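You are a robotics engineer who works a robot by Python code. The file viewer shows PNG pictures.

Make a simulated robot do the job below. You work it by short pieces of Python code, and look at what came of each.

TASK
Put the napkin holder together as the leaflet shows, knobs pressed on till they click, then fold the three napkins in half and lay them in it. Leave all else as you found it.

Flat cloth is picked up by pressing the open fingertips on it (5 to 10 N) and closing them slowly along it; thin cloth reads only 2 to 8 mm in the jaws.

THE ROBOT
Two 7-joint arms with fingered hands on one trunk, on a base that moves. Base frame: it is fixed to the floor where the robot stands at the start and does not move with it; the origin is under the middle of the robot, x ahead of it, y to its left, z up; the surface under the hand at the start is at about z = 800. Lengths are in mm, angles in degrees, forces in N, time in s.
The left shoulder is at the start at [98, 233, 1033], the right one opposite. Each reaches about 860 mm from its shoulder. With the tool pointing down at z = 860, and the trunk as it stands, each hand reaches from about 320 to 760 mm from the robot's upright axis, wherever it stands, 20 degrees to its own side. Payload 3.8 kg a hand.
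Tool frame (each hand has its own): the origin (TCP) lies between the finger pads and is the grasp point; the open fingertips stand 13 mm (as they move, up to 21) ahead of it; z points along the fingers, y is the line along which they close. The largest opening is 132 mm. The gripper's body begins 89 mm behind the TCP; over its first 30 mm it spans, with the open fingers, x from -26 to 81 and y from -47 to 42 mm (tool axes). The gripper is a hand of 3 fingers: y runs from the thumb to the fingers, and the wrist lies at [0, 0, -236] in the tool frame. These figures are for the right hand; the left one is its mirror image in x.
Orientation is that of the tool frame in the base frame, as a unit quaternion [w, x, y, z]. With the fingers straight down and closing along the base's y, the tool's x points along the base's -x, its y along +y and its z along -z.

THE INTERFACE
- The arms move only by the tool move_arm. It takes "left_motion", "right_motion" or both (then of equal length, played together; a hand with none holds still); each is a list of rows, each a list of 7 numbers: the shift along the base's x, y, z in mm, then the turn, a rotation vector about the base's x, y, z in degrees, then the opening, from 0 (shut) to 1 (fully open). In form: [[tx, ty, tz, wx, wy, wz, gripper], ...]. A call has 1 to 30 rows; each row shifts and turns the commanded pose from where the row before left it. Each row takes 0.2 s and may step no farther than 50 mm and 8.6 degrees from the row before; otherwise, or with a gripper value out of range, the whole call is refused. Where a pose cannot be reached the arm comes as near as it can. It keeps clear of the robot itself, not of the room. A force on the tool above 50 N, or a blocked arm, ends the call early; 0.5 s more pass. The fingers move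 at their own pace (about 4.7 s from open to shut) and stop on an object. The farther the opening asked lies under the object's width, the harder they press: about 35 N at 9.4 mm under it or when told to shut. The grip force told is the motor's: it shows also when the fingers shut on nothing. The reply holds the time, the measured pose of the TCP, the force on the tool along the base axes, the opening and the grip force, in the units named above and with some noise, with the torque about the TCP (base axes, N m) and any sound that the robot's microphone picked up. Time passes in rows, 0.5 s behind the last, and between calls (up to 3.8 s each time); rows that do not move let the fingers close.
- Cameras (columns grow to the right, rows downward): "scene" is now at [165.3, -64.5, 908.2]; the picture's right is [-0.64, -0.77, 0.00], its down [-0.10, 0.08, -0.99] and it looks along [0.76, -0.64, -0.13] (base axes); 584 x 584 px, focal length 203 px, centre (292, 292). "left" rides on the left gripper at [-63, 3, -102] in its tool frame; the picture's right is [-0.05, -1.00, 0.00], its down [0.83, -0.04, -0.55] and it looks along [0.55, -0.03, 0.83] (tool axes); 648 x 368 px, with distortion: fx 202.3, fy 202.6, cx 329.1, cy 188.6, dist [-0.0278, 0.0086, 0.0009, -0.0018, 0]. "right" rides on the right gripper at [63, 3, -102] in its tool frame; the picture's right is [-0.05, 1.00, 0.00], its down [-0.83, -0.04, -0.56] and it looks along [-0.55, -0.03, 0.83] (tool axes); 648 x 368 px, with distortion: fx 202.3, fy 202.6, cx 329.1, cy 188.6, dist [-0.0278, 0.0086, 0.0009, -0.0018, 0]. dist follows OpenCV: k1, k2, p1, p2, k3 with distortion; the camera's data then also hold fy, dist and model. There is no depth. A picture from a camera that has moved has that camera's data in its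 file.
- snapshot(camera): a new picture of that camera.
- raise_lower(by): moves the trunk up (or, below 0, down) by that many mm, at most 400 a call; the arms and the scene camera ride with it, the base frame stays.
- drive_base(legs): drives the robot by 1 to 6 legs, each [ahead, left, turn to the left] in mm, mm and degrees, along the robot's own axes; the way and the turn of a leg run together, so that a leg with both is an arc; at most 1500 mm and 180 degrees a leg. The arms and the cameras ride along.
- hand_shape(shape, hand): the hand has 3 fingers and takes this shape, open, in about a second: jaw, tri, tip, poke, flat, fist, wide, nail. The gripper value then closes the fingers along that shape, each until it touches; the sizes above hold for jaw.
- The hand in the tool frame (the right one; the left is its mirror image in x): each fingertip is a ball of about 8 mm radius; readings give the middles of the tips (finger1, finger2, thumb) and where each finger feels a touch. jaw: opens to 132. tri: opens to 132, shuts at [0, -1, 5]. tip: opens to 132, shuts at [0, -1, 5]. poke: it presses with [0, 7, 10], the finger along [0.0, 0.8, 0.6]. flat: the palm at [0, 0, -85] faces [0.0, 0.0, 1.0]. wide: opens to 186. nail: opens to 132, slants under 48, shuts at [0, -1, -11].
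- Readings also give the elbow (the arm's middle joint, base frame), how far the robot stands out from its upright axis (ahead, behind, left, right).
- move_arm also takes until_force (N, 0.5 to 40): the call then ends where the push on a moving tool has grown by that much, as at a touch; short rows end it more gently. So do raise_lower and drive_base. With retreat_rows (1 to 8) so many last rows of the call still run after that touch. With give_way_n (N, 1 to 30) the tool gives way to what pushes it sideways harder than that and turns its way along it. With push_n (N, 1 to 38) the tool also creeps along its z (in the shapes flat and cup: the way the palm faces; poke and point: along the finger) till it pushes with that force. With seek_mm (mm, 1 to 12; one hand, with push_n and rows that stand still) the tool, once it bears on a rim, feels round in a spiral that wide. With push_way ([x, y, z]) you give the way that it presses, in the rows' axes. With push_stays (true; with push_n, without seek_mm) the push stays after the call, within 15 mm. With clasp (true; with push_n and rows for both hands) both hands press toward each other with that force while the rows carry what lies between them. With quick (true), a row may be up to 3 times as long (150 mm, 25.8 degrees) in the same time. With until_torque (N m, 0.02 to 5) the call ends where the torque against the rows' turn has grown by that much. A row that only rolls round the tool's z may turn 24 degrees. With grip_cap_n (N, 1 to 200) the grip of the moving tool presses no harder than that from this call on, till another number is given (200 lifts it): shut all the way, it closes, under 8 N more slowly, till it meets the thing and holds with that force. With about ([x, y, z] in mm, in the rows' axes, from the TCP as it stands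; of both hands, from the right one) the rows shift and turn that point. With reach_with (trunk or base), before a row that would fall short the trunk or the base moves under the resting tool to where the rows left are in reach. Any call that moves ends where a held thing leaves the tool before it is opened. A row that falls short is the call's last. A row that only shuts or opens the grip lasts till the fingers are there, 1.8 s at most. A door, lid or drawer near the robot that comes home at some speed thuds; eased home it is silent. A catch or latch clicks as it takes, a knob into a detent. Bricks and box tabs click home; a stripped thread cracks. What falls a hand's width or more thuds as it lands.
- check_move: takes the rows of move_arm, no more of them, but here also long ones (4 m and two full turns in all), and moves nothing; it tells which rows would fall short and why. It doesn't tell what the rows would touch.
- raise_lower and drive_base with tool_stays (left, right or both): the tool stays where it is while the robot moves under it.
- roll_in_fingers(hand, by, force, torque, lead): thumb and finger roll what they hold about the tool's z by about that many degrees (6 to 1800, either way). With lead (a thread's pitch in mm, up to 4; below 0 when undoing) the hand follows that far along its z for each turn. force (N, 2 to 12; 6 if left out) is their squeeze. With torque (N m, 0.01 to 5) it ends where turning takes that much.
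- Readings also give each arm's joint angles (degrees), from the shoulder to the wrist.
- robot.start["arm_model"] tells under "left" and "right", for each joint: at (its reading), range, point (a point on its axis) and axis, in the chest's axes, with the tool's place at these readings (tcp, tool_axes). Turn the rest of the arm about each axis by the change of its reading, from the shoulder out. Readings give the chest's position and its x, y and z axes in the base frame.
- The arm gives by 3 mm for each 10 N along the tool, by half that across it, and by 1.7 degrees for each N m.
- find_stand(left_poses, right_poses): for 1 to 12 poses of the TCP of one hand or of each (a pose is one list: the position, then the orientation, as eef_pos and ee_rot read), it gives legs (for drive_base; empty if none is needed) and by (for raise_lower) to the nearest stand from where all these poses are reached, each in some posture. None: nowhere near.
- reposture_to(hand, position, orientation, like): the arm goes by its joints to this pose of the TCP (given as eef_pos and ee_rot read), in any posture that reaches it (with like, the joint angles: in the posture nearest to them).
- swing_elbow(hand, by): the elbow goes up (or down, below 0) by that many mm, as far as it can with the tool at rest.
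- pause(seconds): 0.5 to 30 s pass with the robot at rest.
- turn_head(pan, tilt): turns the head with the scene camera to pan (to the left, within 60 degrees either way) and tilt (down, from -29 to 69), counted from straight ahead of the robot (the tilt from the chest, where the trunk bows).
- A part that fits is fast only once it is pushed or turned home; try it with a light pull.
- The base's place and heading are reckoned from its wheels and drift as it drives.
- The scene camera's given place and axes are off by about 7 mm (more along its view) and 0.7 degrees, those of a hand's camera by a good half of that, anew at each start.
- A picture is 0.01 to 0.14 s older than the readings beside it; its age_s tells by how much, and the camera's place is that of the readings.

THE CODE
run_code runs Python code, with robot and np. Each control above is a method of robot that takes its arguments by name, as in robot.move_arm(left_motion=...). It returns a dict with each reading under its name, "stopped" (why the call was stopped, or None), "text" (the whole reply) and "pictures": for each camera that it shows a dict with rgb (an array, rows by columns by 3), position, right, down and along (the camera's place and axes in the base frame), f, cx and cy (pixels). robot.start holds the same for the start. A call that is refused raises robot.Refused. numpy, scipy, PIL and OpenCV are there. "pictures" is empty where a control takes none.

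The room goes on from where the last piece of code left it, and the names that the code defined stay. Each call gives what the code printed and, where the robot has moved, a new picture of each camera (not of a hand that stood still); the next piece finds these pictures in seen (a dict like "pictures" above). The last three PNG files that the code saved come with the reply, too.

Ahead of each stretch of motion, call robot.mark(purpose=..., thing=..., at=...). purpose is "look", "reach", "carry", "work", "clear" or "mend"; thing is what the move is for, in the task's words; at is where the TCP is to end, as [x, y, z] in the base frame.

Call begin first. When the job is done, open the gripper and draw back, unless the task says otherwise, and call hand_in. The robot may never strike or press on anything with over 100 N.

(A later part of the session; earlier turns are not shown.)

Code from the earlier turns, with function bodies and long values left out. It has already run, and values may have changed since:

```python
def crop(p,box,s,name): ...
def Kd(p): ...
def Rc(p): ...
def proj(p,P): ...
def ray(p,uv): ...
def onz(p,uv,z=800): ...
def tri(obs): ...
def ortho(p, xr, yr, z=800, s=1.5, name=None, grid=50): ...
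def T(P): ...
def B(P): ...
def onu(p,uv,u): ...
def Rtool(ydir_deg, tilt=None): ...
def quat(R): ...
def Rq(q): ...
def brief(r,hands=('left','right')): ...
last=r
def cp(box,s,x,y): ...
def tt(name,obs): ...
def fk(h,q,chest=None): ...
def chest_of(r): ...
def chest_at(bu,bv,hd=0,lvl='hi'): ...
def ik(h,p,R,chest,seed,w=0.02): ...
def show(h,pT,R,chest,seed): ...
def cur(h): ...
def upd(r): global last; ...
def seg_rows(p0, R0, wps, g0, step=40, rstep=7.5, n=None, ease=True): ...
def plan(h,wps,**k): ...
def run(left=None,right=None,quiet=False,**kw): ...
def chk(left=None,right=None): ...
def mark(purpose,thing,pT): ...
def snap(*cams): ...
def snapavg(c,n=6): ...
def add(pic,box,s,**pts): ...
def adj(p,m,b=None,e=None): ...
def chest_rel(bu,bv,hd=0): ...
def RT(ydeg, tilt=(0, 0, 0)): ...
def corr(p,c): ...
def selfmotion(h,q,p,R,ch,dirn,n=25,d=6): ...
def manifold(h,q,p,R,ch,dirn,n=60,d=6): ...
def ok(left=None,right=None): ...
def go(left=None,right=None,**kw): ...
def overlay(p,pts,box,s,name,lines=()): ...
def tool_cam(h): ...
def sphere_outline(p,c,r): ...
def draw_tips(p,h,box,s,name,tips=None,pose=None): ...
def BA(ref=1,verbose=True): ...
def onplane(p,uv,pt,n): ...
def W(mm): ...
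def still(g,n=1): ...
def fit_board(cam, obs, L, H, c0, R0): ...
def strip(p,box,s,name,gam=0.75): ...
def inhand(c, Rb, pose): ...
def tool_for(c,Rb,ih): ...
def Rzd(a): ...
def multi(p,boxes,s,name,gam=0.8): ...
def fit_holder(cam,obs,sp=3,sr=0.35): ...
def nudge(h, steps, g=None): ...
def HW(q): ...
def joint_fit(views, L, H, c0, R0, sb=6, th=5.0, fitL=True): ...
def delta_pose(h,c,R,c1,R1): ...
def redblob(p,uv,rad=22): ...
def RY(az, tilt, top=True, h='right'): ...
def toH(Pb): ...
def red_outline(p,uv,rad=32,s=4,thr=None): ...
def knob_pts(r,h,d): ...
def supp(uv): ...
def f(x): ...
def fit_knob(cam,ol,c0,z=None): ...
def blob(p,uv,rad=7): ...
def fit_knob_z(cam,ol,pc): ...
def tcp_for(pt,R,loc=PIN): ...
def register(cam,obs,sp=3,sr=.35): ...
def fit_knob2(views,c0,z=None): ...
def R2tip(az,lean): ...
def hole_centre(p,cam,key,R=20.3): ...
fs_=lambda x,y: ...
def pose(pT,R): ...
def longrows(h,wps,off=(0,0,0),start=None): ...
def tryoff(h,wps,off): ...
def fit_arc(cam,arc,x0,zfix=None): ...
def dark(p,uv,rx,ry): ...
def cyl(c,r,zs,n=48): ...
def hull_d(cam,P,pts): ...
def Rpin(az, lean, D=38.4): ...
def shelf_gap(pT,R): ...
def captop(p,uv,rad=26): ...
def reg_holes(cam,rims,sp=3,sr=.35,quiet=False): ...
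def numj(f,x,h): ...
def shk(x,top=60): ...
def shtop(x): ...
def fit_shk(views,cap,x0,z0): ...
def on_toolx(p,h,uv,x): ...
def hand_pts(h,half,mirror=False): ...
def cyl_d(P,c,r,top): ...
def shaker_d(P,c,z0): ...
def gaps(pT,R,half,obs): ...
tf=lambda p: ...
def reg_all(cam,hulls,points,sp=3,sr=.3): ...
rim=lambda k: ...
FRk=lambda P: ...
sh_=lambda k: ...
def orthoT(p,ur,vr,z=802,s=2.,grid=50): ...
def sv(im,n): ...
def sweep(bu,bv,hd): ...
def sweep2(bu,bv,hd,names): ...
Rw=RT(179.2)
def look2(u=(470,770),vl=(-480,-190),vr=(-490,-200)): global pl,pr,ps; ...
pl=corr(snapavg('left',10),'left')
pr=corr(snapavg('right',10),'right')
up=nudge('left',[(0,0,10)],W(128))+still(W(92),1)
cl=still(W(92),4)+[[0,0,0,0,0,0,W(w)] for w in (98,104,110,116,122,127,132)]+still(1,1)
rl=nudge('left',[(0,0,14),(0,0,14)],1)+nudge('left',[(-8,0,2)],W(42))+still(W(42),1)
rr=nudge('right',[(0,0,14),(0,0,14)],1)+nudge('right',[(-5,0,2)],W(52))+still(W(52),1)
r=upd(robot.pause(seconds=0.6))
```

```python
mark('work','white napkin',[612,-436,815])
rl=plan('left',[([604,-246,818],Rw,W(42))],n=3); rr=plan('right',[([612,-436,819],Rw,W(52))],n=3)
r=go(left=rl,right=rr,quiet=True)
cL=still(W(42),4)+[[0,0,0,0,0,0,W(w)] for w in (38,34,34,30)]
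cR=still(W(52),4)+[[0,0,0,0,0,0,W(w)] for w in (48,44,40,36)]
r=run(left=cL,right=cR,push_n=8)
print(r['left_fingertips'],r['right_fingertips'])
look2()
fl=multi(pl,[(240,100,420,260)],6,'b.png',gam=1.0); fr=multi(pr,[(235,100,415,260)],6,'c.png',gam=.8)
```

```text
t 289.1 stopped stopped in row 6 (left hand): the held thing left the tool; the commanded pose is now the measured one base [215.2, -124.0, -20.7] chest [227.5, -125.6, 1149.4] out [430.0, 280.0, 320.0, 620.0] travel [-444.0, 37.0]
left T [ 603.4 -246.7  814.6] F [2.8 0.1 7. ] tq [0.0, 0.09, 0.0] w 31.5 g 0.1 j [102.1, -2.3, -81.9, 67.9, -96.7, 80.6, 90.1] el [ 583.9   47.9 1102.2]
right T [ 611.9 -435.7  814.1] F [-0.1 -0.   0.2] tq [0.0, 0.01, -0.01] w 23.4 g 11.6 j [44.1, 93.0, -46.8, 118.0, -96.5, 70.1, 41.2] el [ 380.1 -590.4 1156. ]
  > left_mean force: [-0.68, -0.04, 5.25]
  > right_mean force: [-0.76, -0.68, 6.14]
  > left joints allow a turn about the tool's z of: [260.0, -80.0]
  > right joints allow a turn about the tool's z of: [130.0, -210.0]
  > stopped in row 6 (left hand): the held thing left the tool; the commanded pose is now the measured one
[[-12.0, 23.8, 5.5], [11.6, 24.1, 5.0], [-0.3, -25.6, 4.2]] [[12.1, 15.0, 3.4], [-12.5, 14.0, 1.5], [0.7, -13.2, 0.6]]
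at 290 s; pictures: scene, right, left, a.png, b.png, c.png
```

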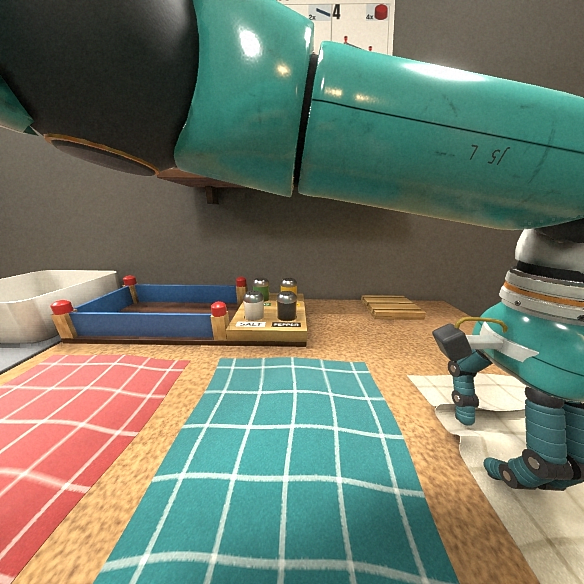

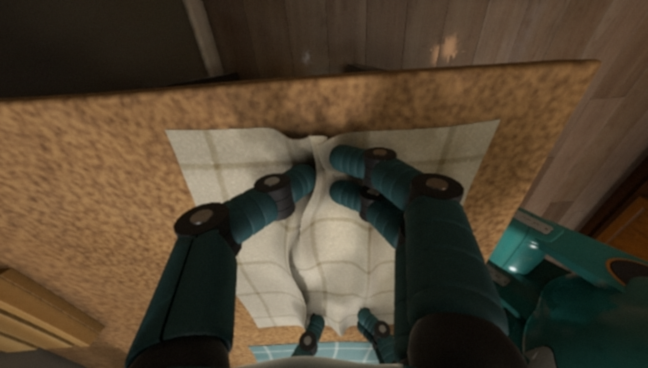

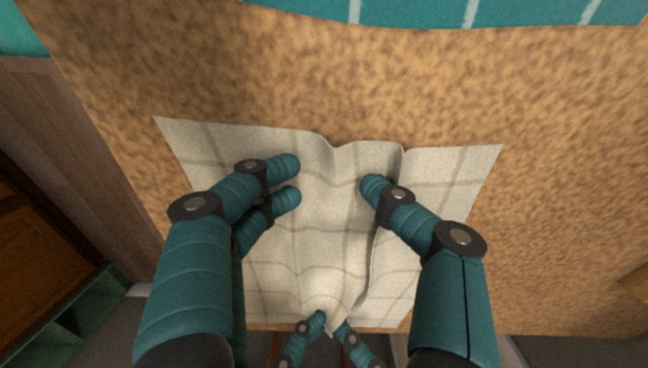

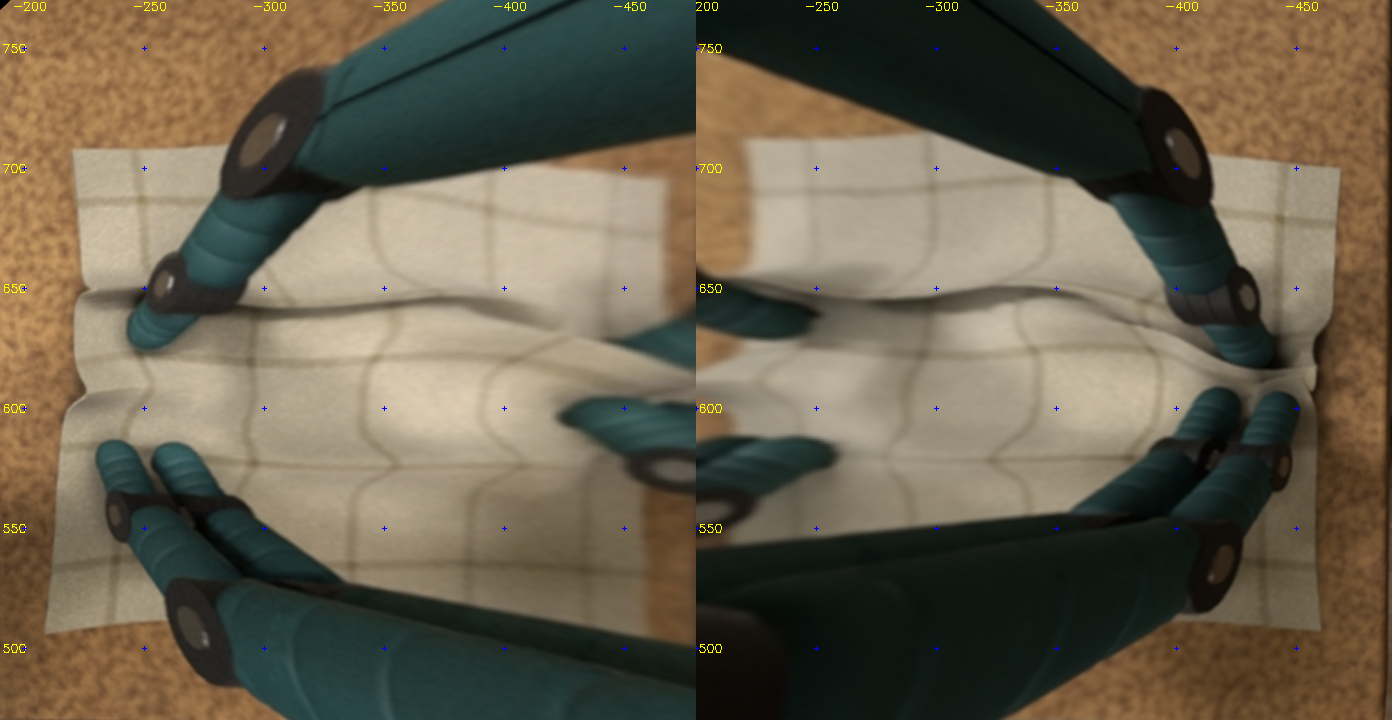

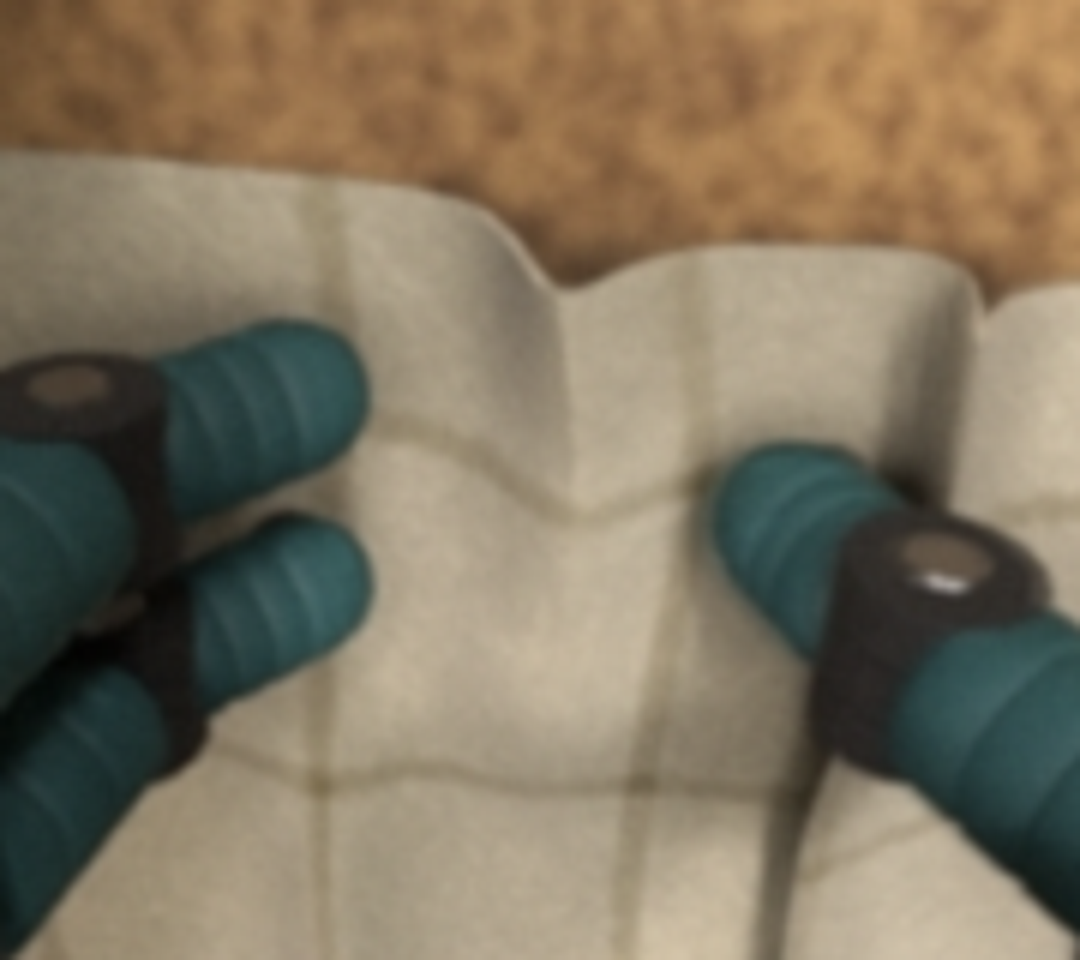

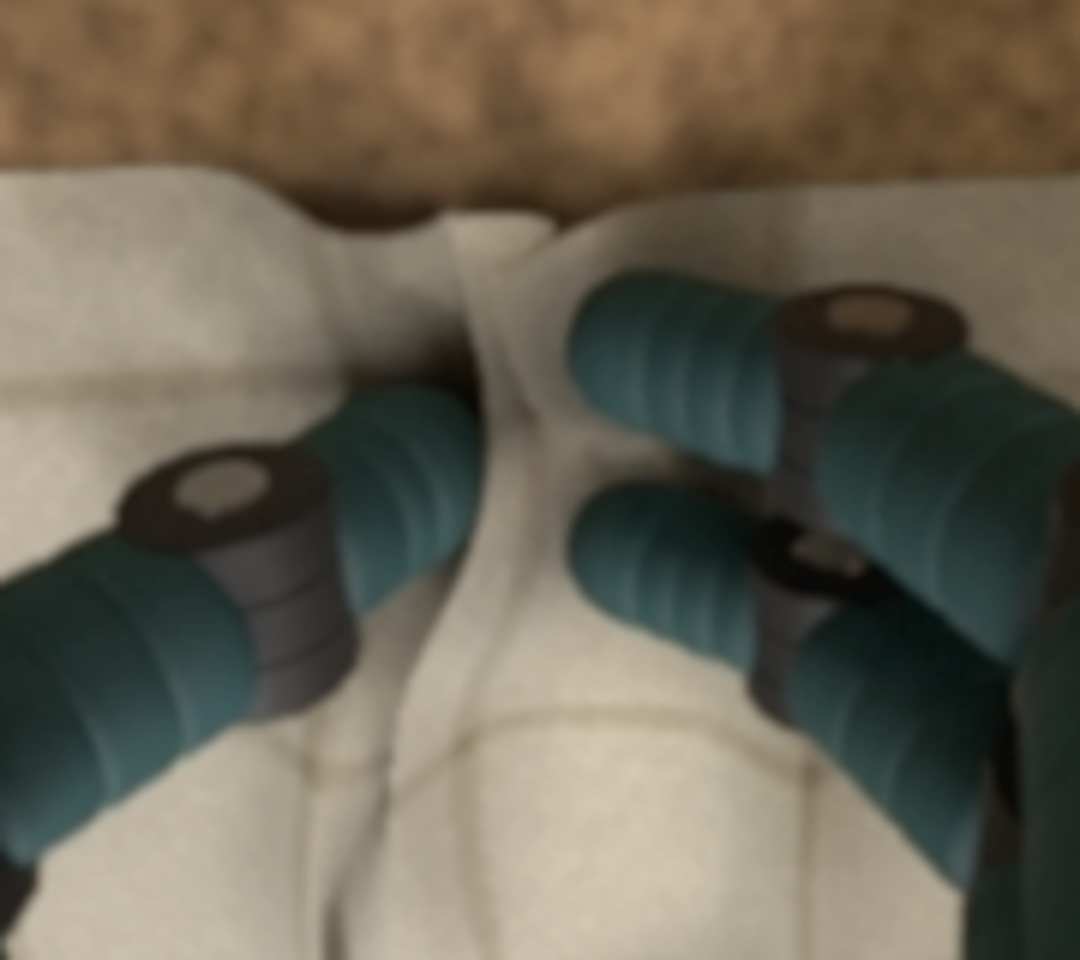

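```python
r=run(right=still(0,2),grip_cap_n=14)
print(r['right_fingertips'])
rl=nudge('left',[(0,0,12),(0,0,12)],W(34))+nudge('left',[(10,0,0)],W(55))+still(W(55),1)
r=run(left=rl)
look2()
fl=multi(pl,[(240,100,420,260)],6,'b.png',gam=1.0); fr=multi(pr,[(235,100,415,260)],6,'c.png',gam=.8)
print(last['left_fingertips'],last['right_fingertips'],last['right_grasp_force'],last['right_grip_width'])
```

```text
t 290.7 stopped None base [215.1, -124.0, -20.8] chest [227.4, -125.4, 1149.3] out [430.0, 280.0, 320.0, 620.0] travel [-444.0, 37.0]
right T [ 611.6 -435.5  814.6] F [-0.7 -0.1  2.6] tq [0.07, 0.02, -0.01] w 8.4 g 14.3 j [44.1, 93.1, -46.7, 118.1, -96.3, 70.1, 41.2] el [ 380.1 -590.4 1156. ]
  > left_mean force: [2.59, -0.95, 7.45]
  > right_mean force: [-0.39, 0.31, 2.16]
  > right joints allow a turn about the tool's z of: [130.0, -210.0]
[[12.3, 8.5, 3.2], [-11.6, 7.2, 2.7], [-0.6, -6.8, 0.6]]
t 291.9 stopped None base [215.1, -124.0, -20.8] chest [227.4, -125.5, 1149.3] out [440.0, 280.0, 320.0, 620.0] travel [-444.0, 37.0]
left T [ 612.2 -246.1  836.2] F [-0.2  0.2  0. ] tq [-0.02, -0.01, -0.01] w 54.3 g 0.0 j [104.0, -1.3, -80.2, 67.5, -95.0, 82.3, 88.8] el [ 586.8   49.  1115.1]
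  > left joints allow a turn about the tool's z of: [260.0, -80.0]
[[-12.1, 35.1, 4.9], [12.1, 35.1, 4.4], [-0.1, -35.9, 4.2]] [[12.8, 8.3, 4.1], [-12.4, 5.9, 3.9], [-0.4, -5.9, 1.9]] 13.9 4.9
at 292 s; pictures: scene, right, left, a.png, b.png, c.png
```

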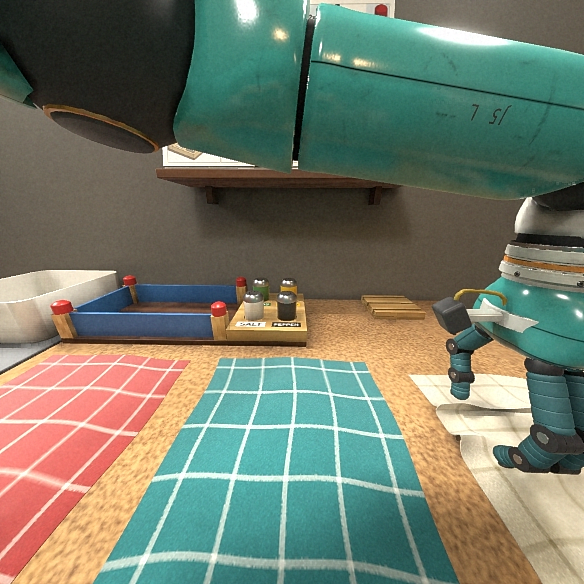

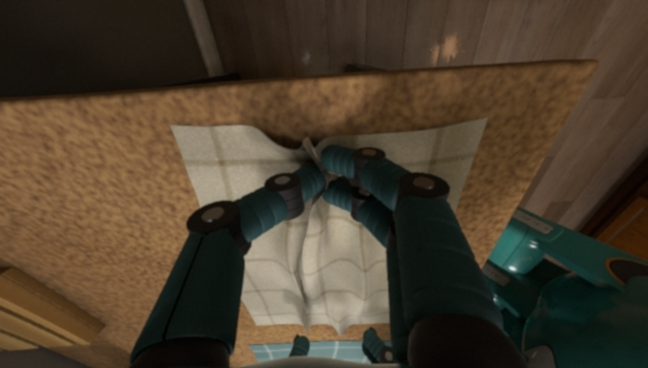

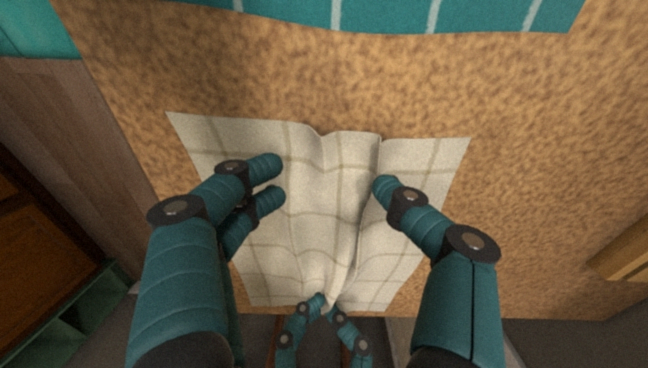

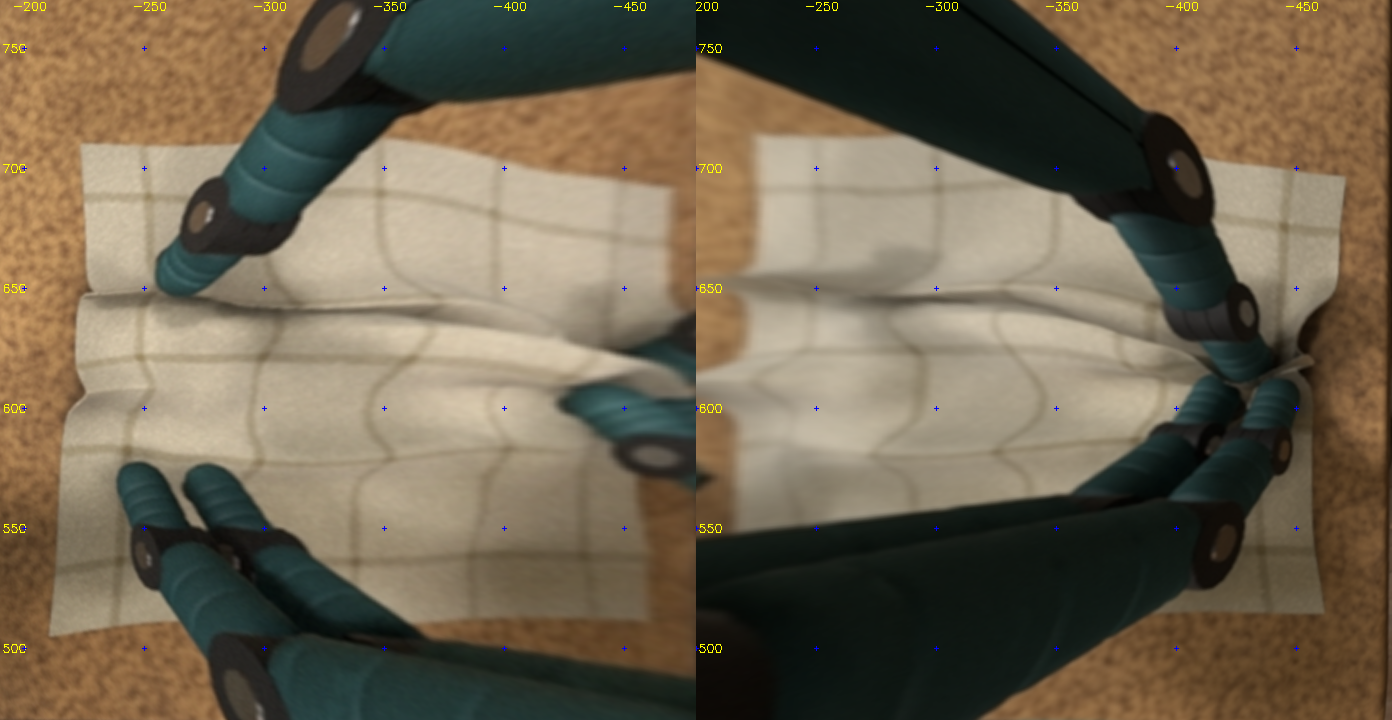

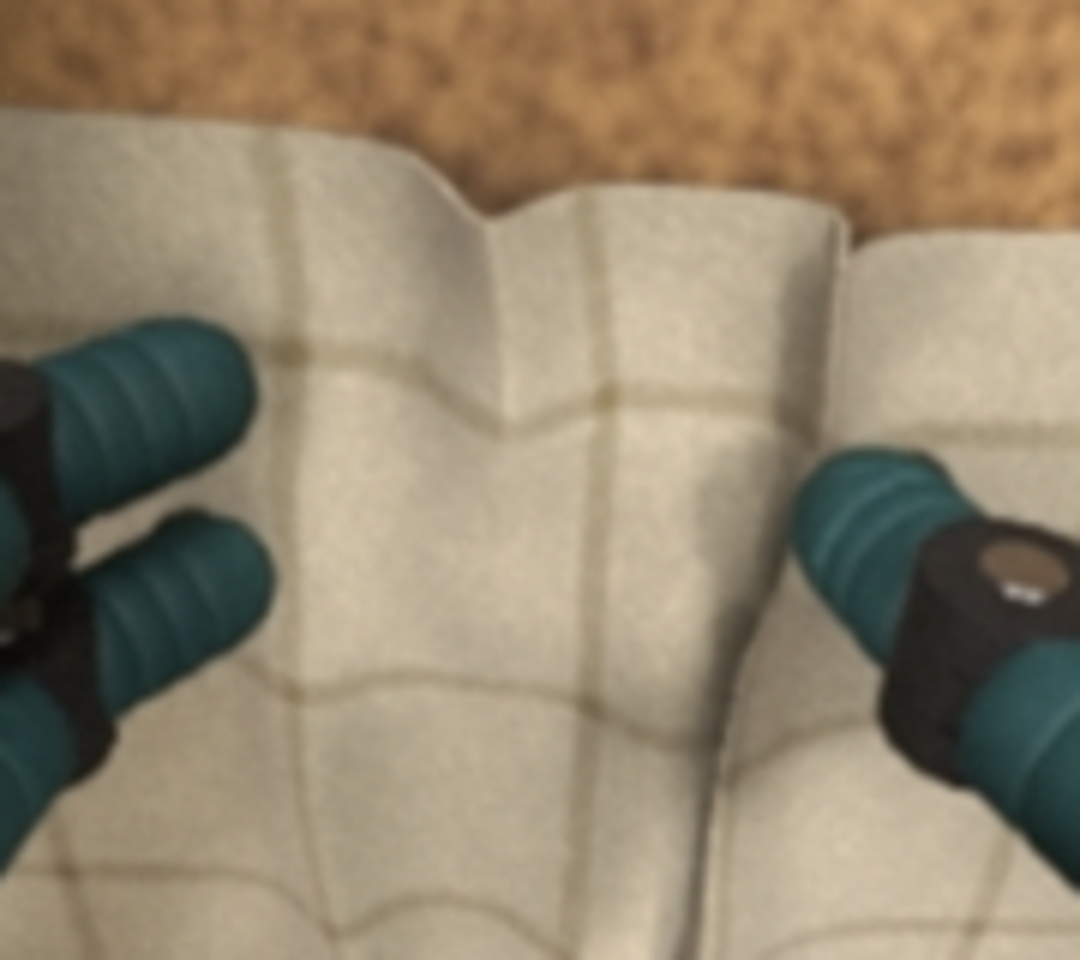

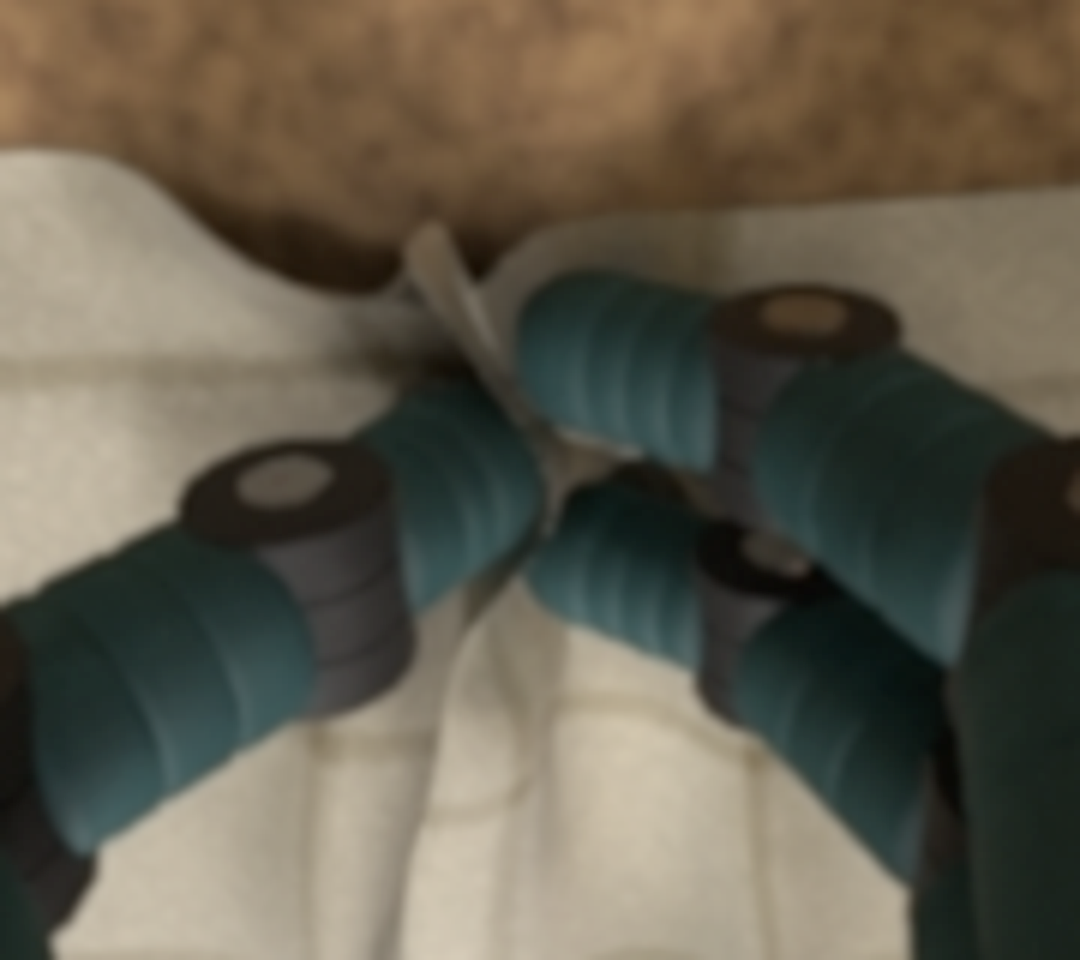

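```python
rl=plan('left',[([612,-247,818],Rw,W(55))],n=3)
r=go(left=rl,quiet=True)
cL=still(W(55),4)+[[0,0,0,0,0,0,W(w)] for w in (51,47,43,39)]
r=run(left=cL,push_n=8,grip_cap_n=14)
print(r['left_fingertips'])
look2()
fl=multi(pl,[(240,100,420,260)],6,'b.png',gam=1.0); fr=multi(pr,[(255,270,405,368)],7,'c.png',gam=.8)
```

```text
t 295.8 stopped None base [215.1, -124.0, -20.8] chest [227.1, -125.1, 1149.4] out [430.0, 280.0, 320.0, 620.0] travel [-444.0, 37.0]
left T [ 609.8 -248.6  813.1] F [-3.   0.7  6.2] tq [0.01, 0.17, -0.04] w 30.0 g 3.4 j [102.2, -2.9, -82.0, 65.7, -96.4, 80.3, 88.3] el [ 581.8   45.  1102. ]
  > left_mean force: [-1.4, 0.62, 6.75]
  > right_mean force: [-0.38, 0.4, 3.75]
  > left joints allow a turn about the tool's z of: [260.0, -80.0]
[[-12.0, 18.3, 3.1], [11.8, 23.9, 4.1], [-0.5, -17.0, 1.7]]
at 296 s; pictures: scene, left, a.png, b.png, c.png
```

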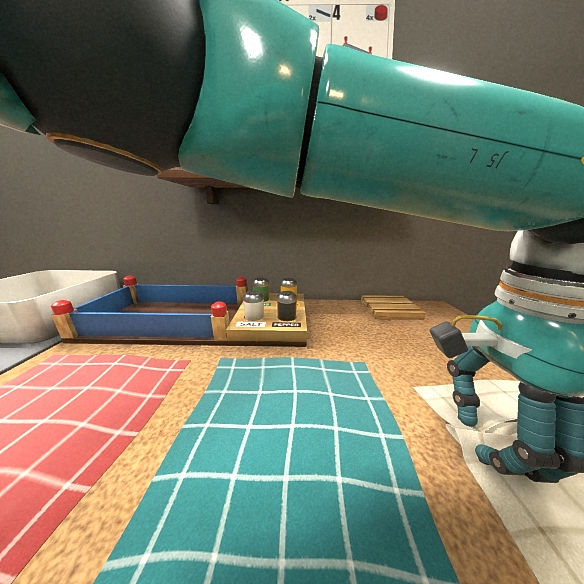

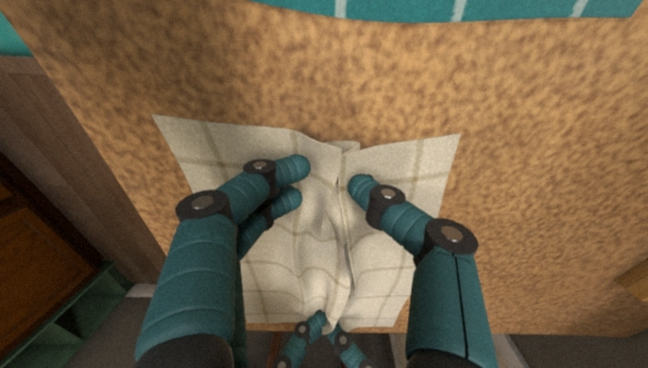

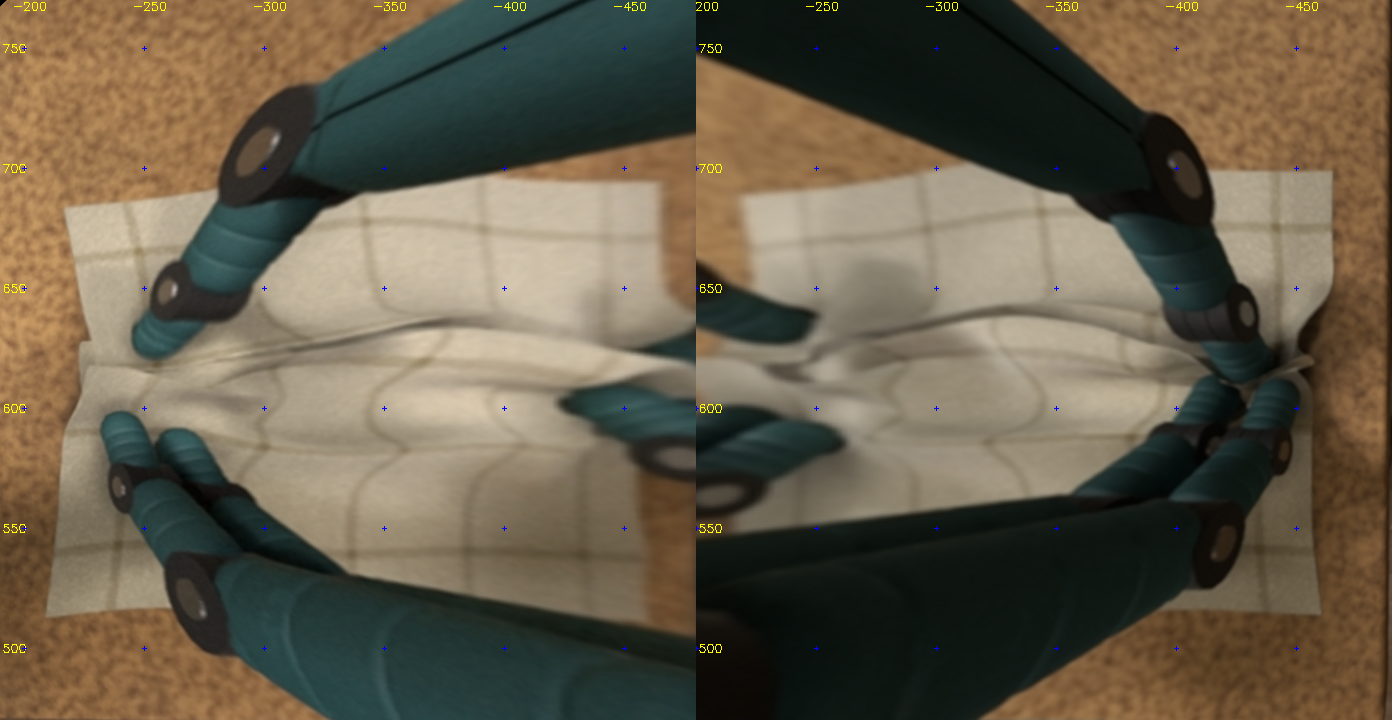

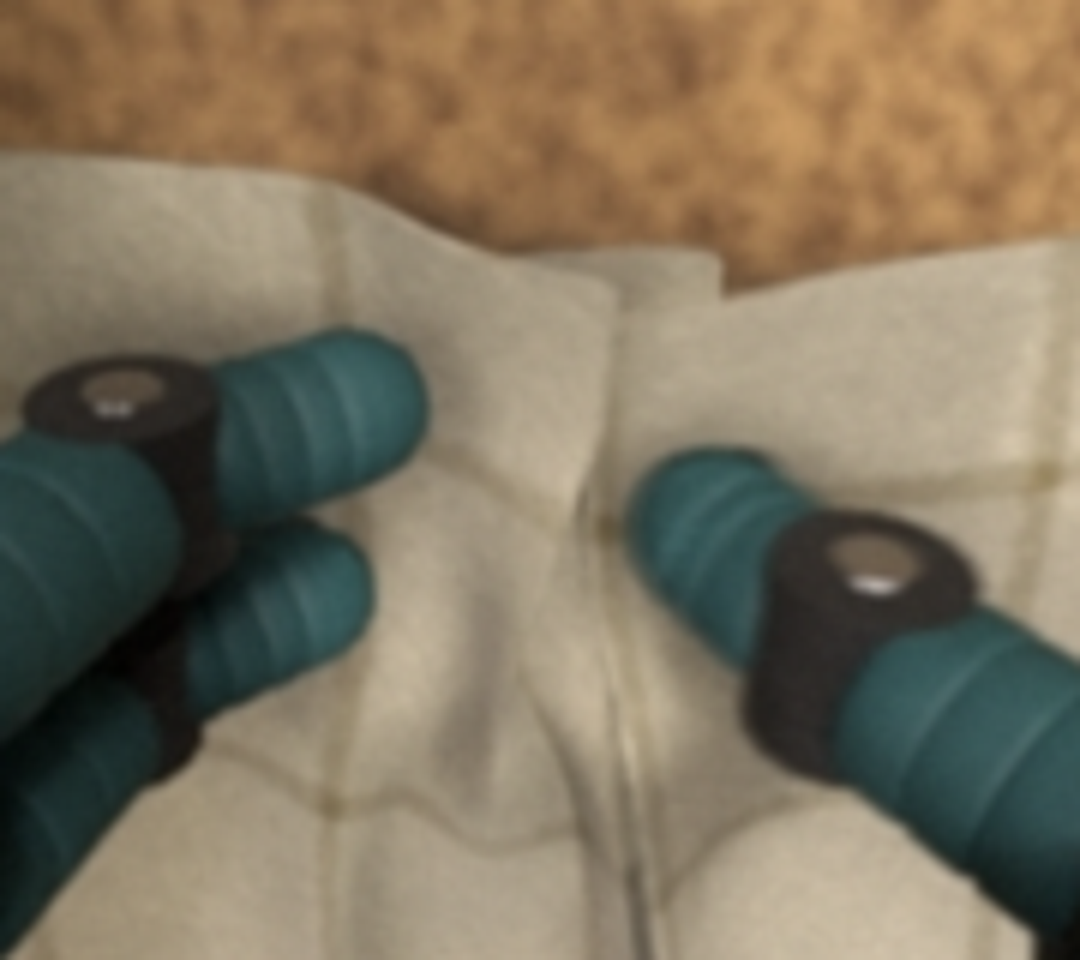

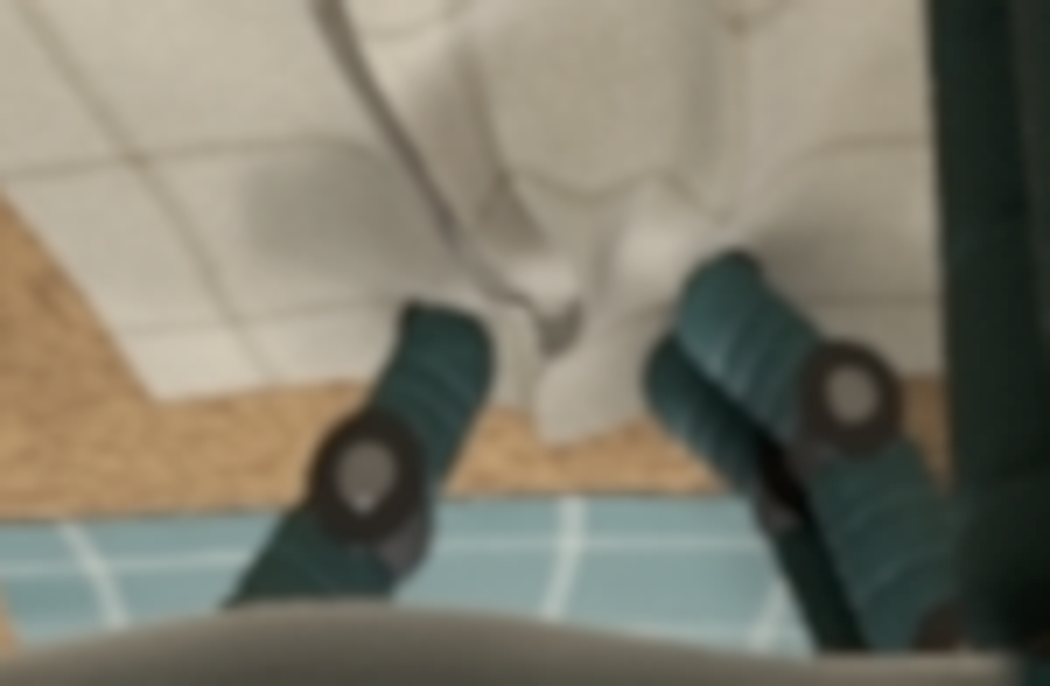

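```python
r=run(left=[[0,0,0,0,0,0,W(w)] for w in (22,14,0)]+still(0,3),push_n=7,grip_cap_n=14)
print(r['left_fingertips'])
look2()
fl=multi(pl,[(240,100,420,260)],6,'b.png',gam=1.0); fr=multi(pr,[(255,270,405,368)],7,'c.png',gam=.8)
```

```text
t 298.3 stopped None base [215.1, -124.0, -20.8] chest [227.1, -125.0, 1149.4] out [420.0, 280.0, 320.0, 620.0] travel [-444.0, 37.0]
left T [ 610.8 -248.1  814. ] F [-2.   1.2  7.9] tq [0.04, 0.08, 0.0] w 12.5 g 14.2 j [102.3, -2.8, -82.0, 65.7, -96.5, 80.4, 88.4] el [ 582.7   45.2 1103.3]
  > left_mean force: [-1.68, 1.06, 7.06]
  > right_mean force: [-0.33, 0.4, 3.52]
  > left joints allow a turn about the tool's z of: [260.0, -80.0]
[[-11.8, 8.4, 3.0], [12.2, 12.5, 3.8], [-0.7, -6.9, -0.1]]
at 298 s; pictures: scene, left, a.png, b.png, c.png
```

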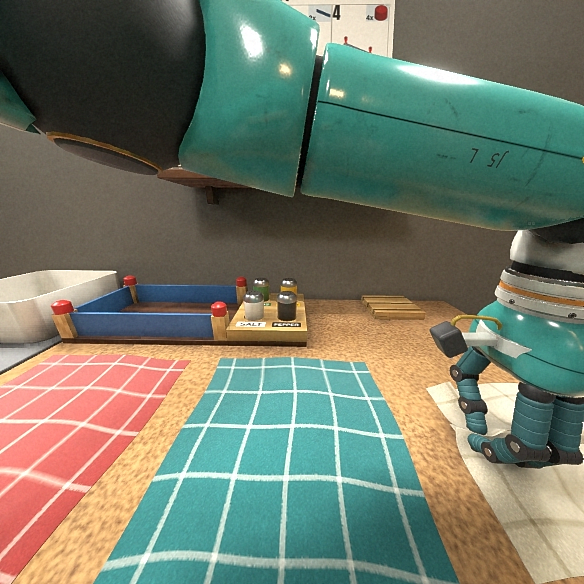

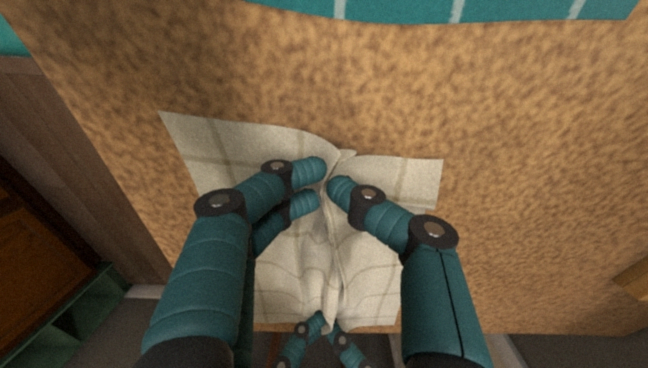

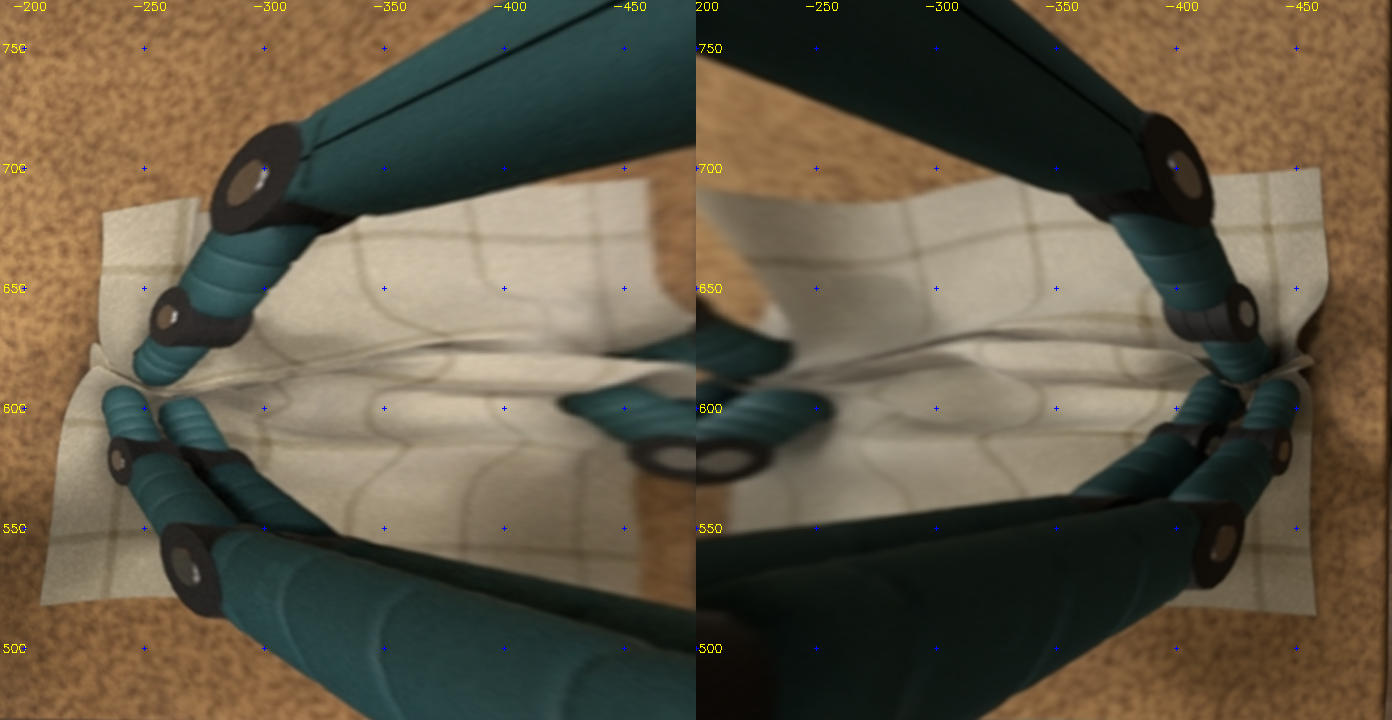

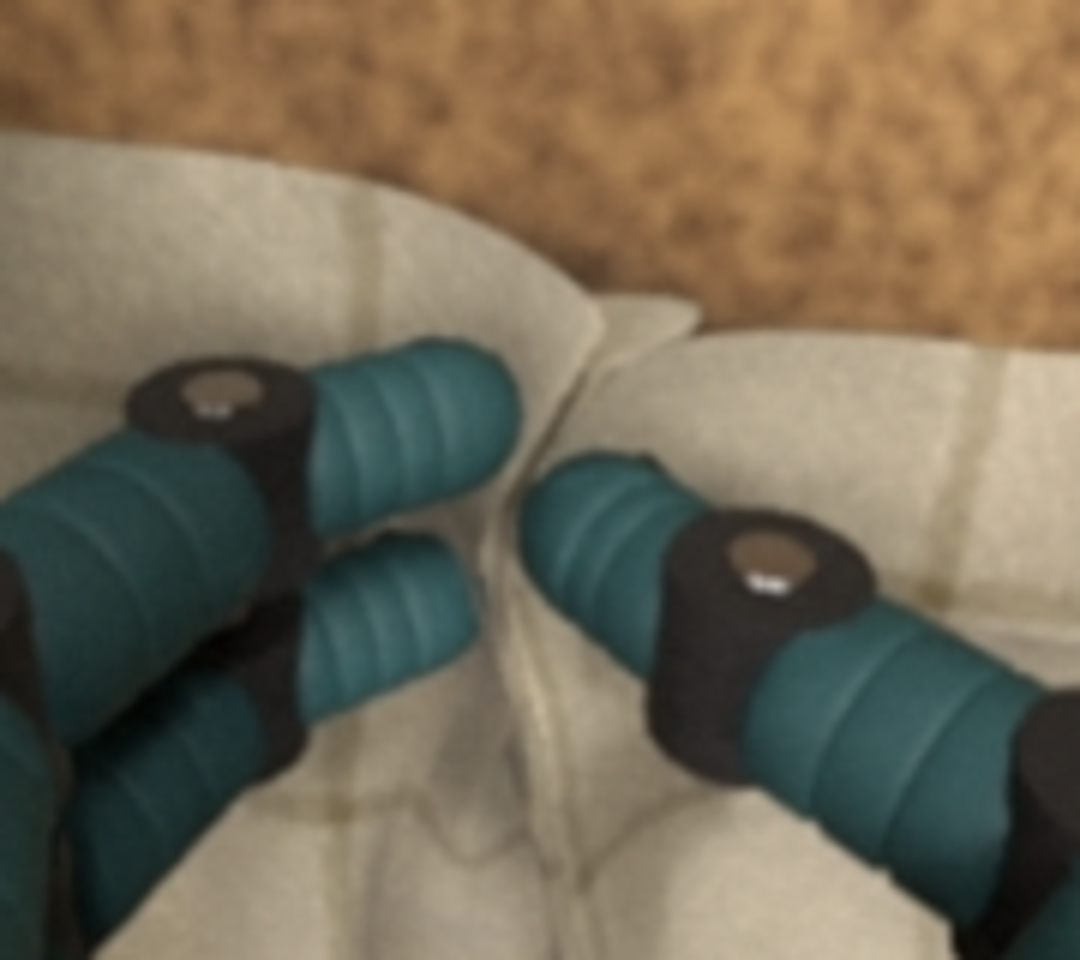

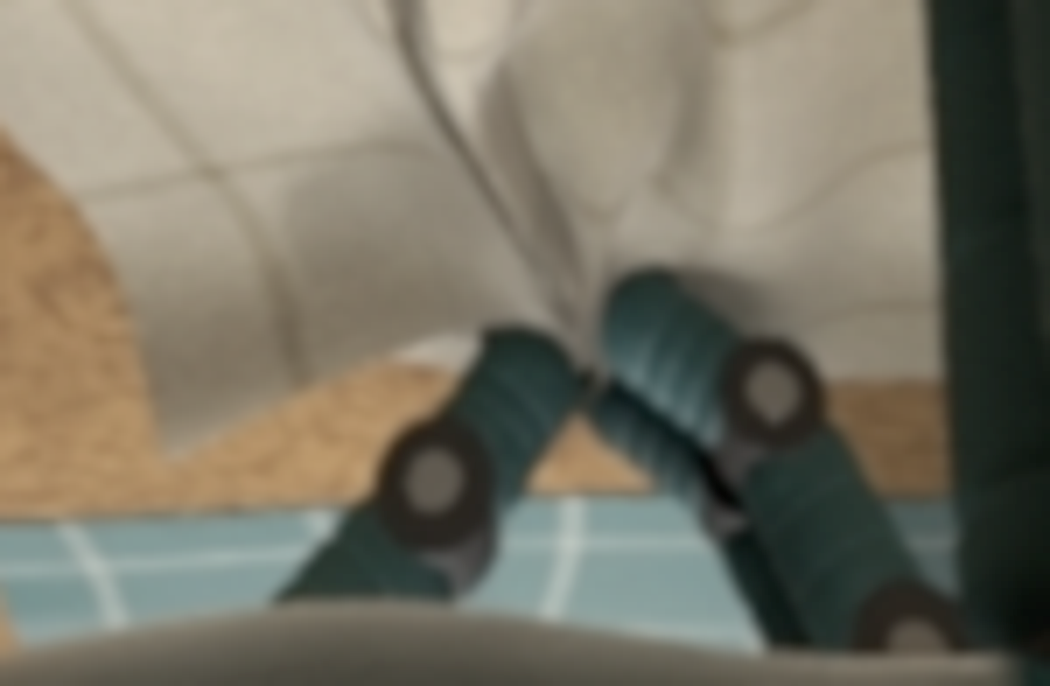

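```python
mark('work','white napkin',[612,-436,935])
up=nudge('left',[(0,0,6),(0,0,10),(0,0,16),(0,0,20),(0,0,20),(0,0,20),(0,0,18),(0,0,10)],0)
r=go(left=up,right=up)
print(r['left_fingertips'],r['right_fingertips'])
pl=corr(snapavg('left',5),'left'); pr=corr(snapavg('right',5),'right'); ps=corr(snapavg('scene',5),'scene')
strip(pl,(180,60,480,368),3.4,'a.png',gam=.9); strip(pr,(180,60,480,368),3.4,'b.png',gam=.7); strip(ps,(380,240,584,500),4,'c.png',gam=1.3)
```

```text
t 300.4 stopped None base [215.1, -124.0, -20.8] chest [227.6, -125.8, 1149.5] out [420.0, 280.0, 320.0, 620.0] travel [-444.0, 37.0]
left T [ 612.3 -248.   931.7] F [ 0.  -0.4  0. ] tq [0.01, 0.03, -0.01] w 5.7 g 13.6 j [112.6, 1.8, -73.3, 70.4, -89.1, 89.6, 90.3] el [ 591.5   50.7 1169. ]
right T [ 611.3 -435.6  933.5] F [-0.1  0.2 -0.1] tq [0.03, -0.01, 0.0] w 2.5 g 13.7 j [51.2, 103.7, -38.0, 121.2, -80.3, 79.6, 38.2] el [ 359.  -587.8 1220. ]
  > left joints allow a turn about the tool's z of: [260.0, -80.0]
  > right joints allow a turn about the tool's z of: [130.0, -210.0]
[[-11.8, 6.8, 3.7], [12.4, 10.0, 3.7], [0.4, -5.9, 1.5]] [[11.5, 8.0, 4.3], [-12.4, 5.9, 3.9], [-0.4, -5.9, 1.9]]
at 302 s; pictures: scene, right, left, a.png, b.png, c.png
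```

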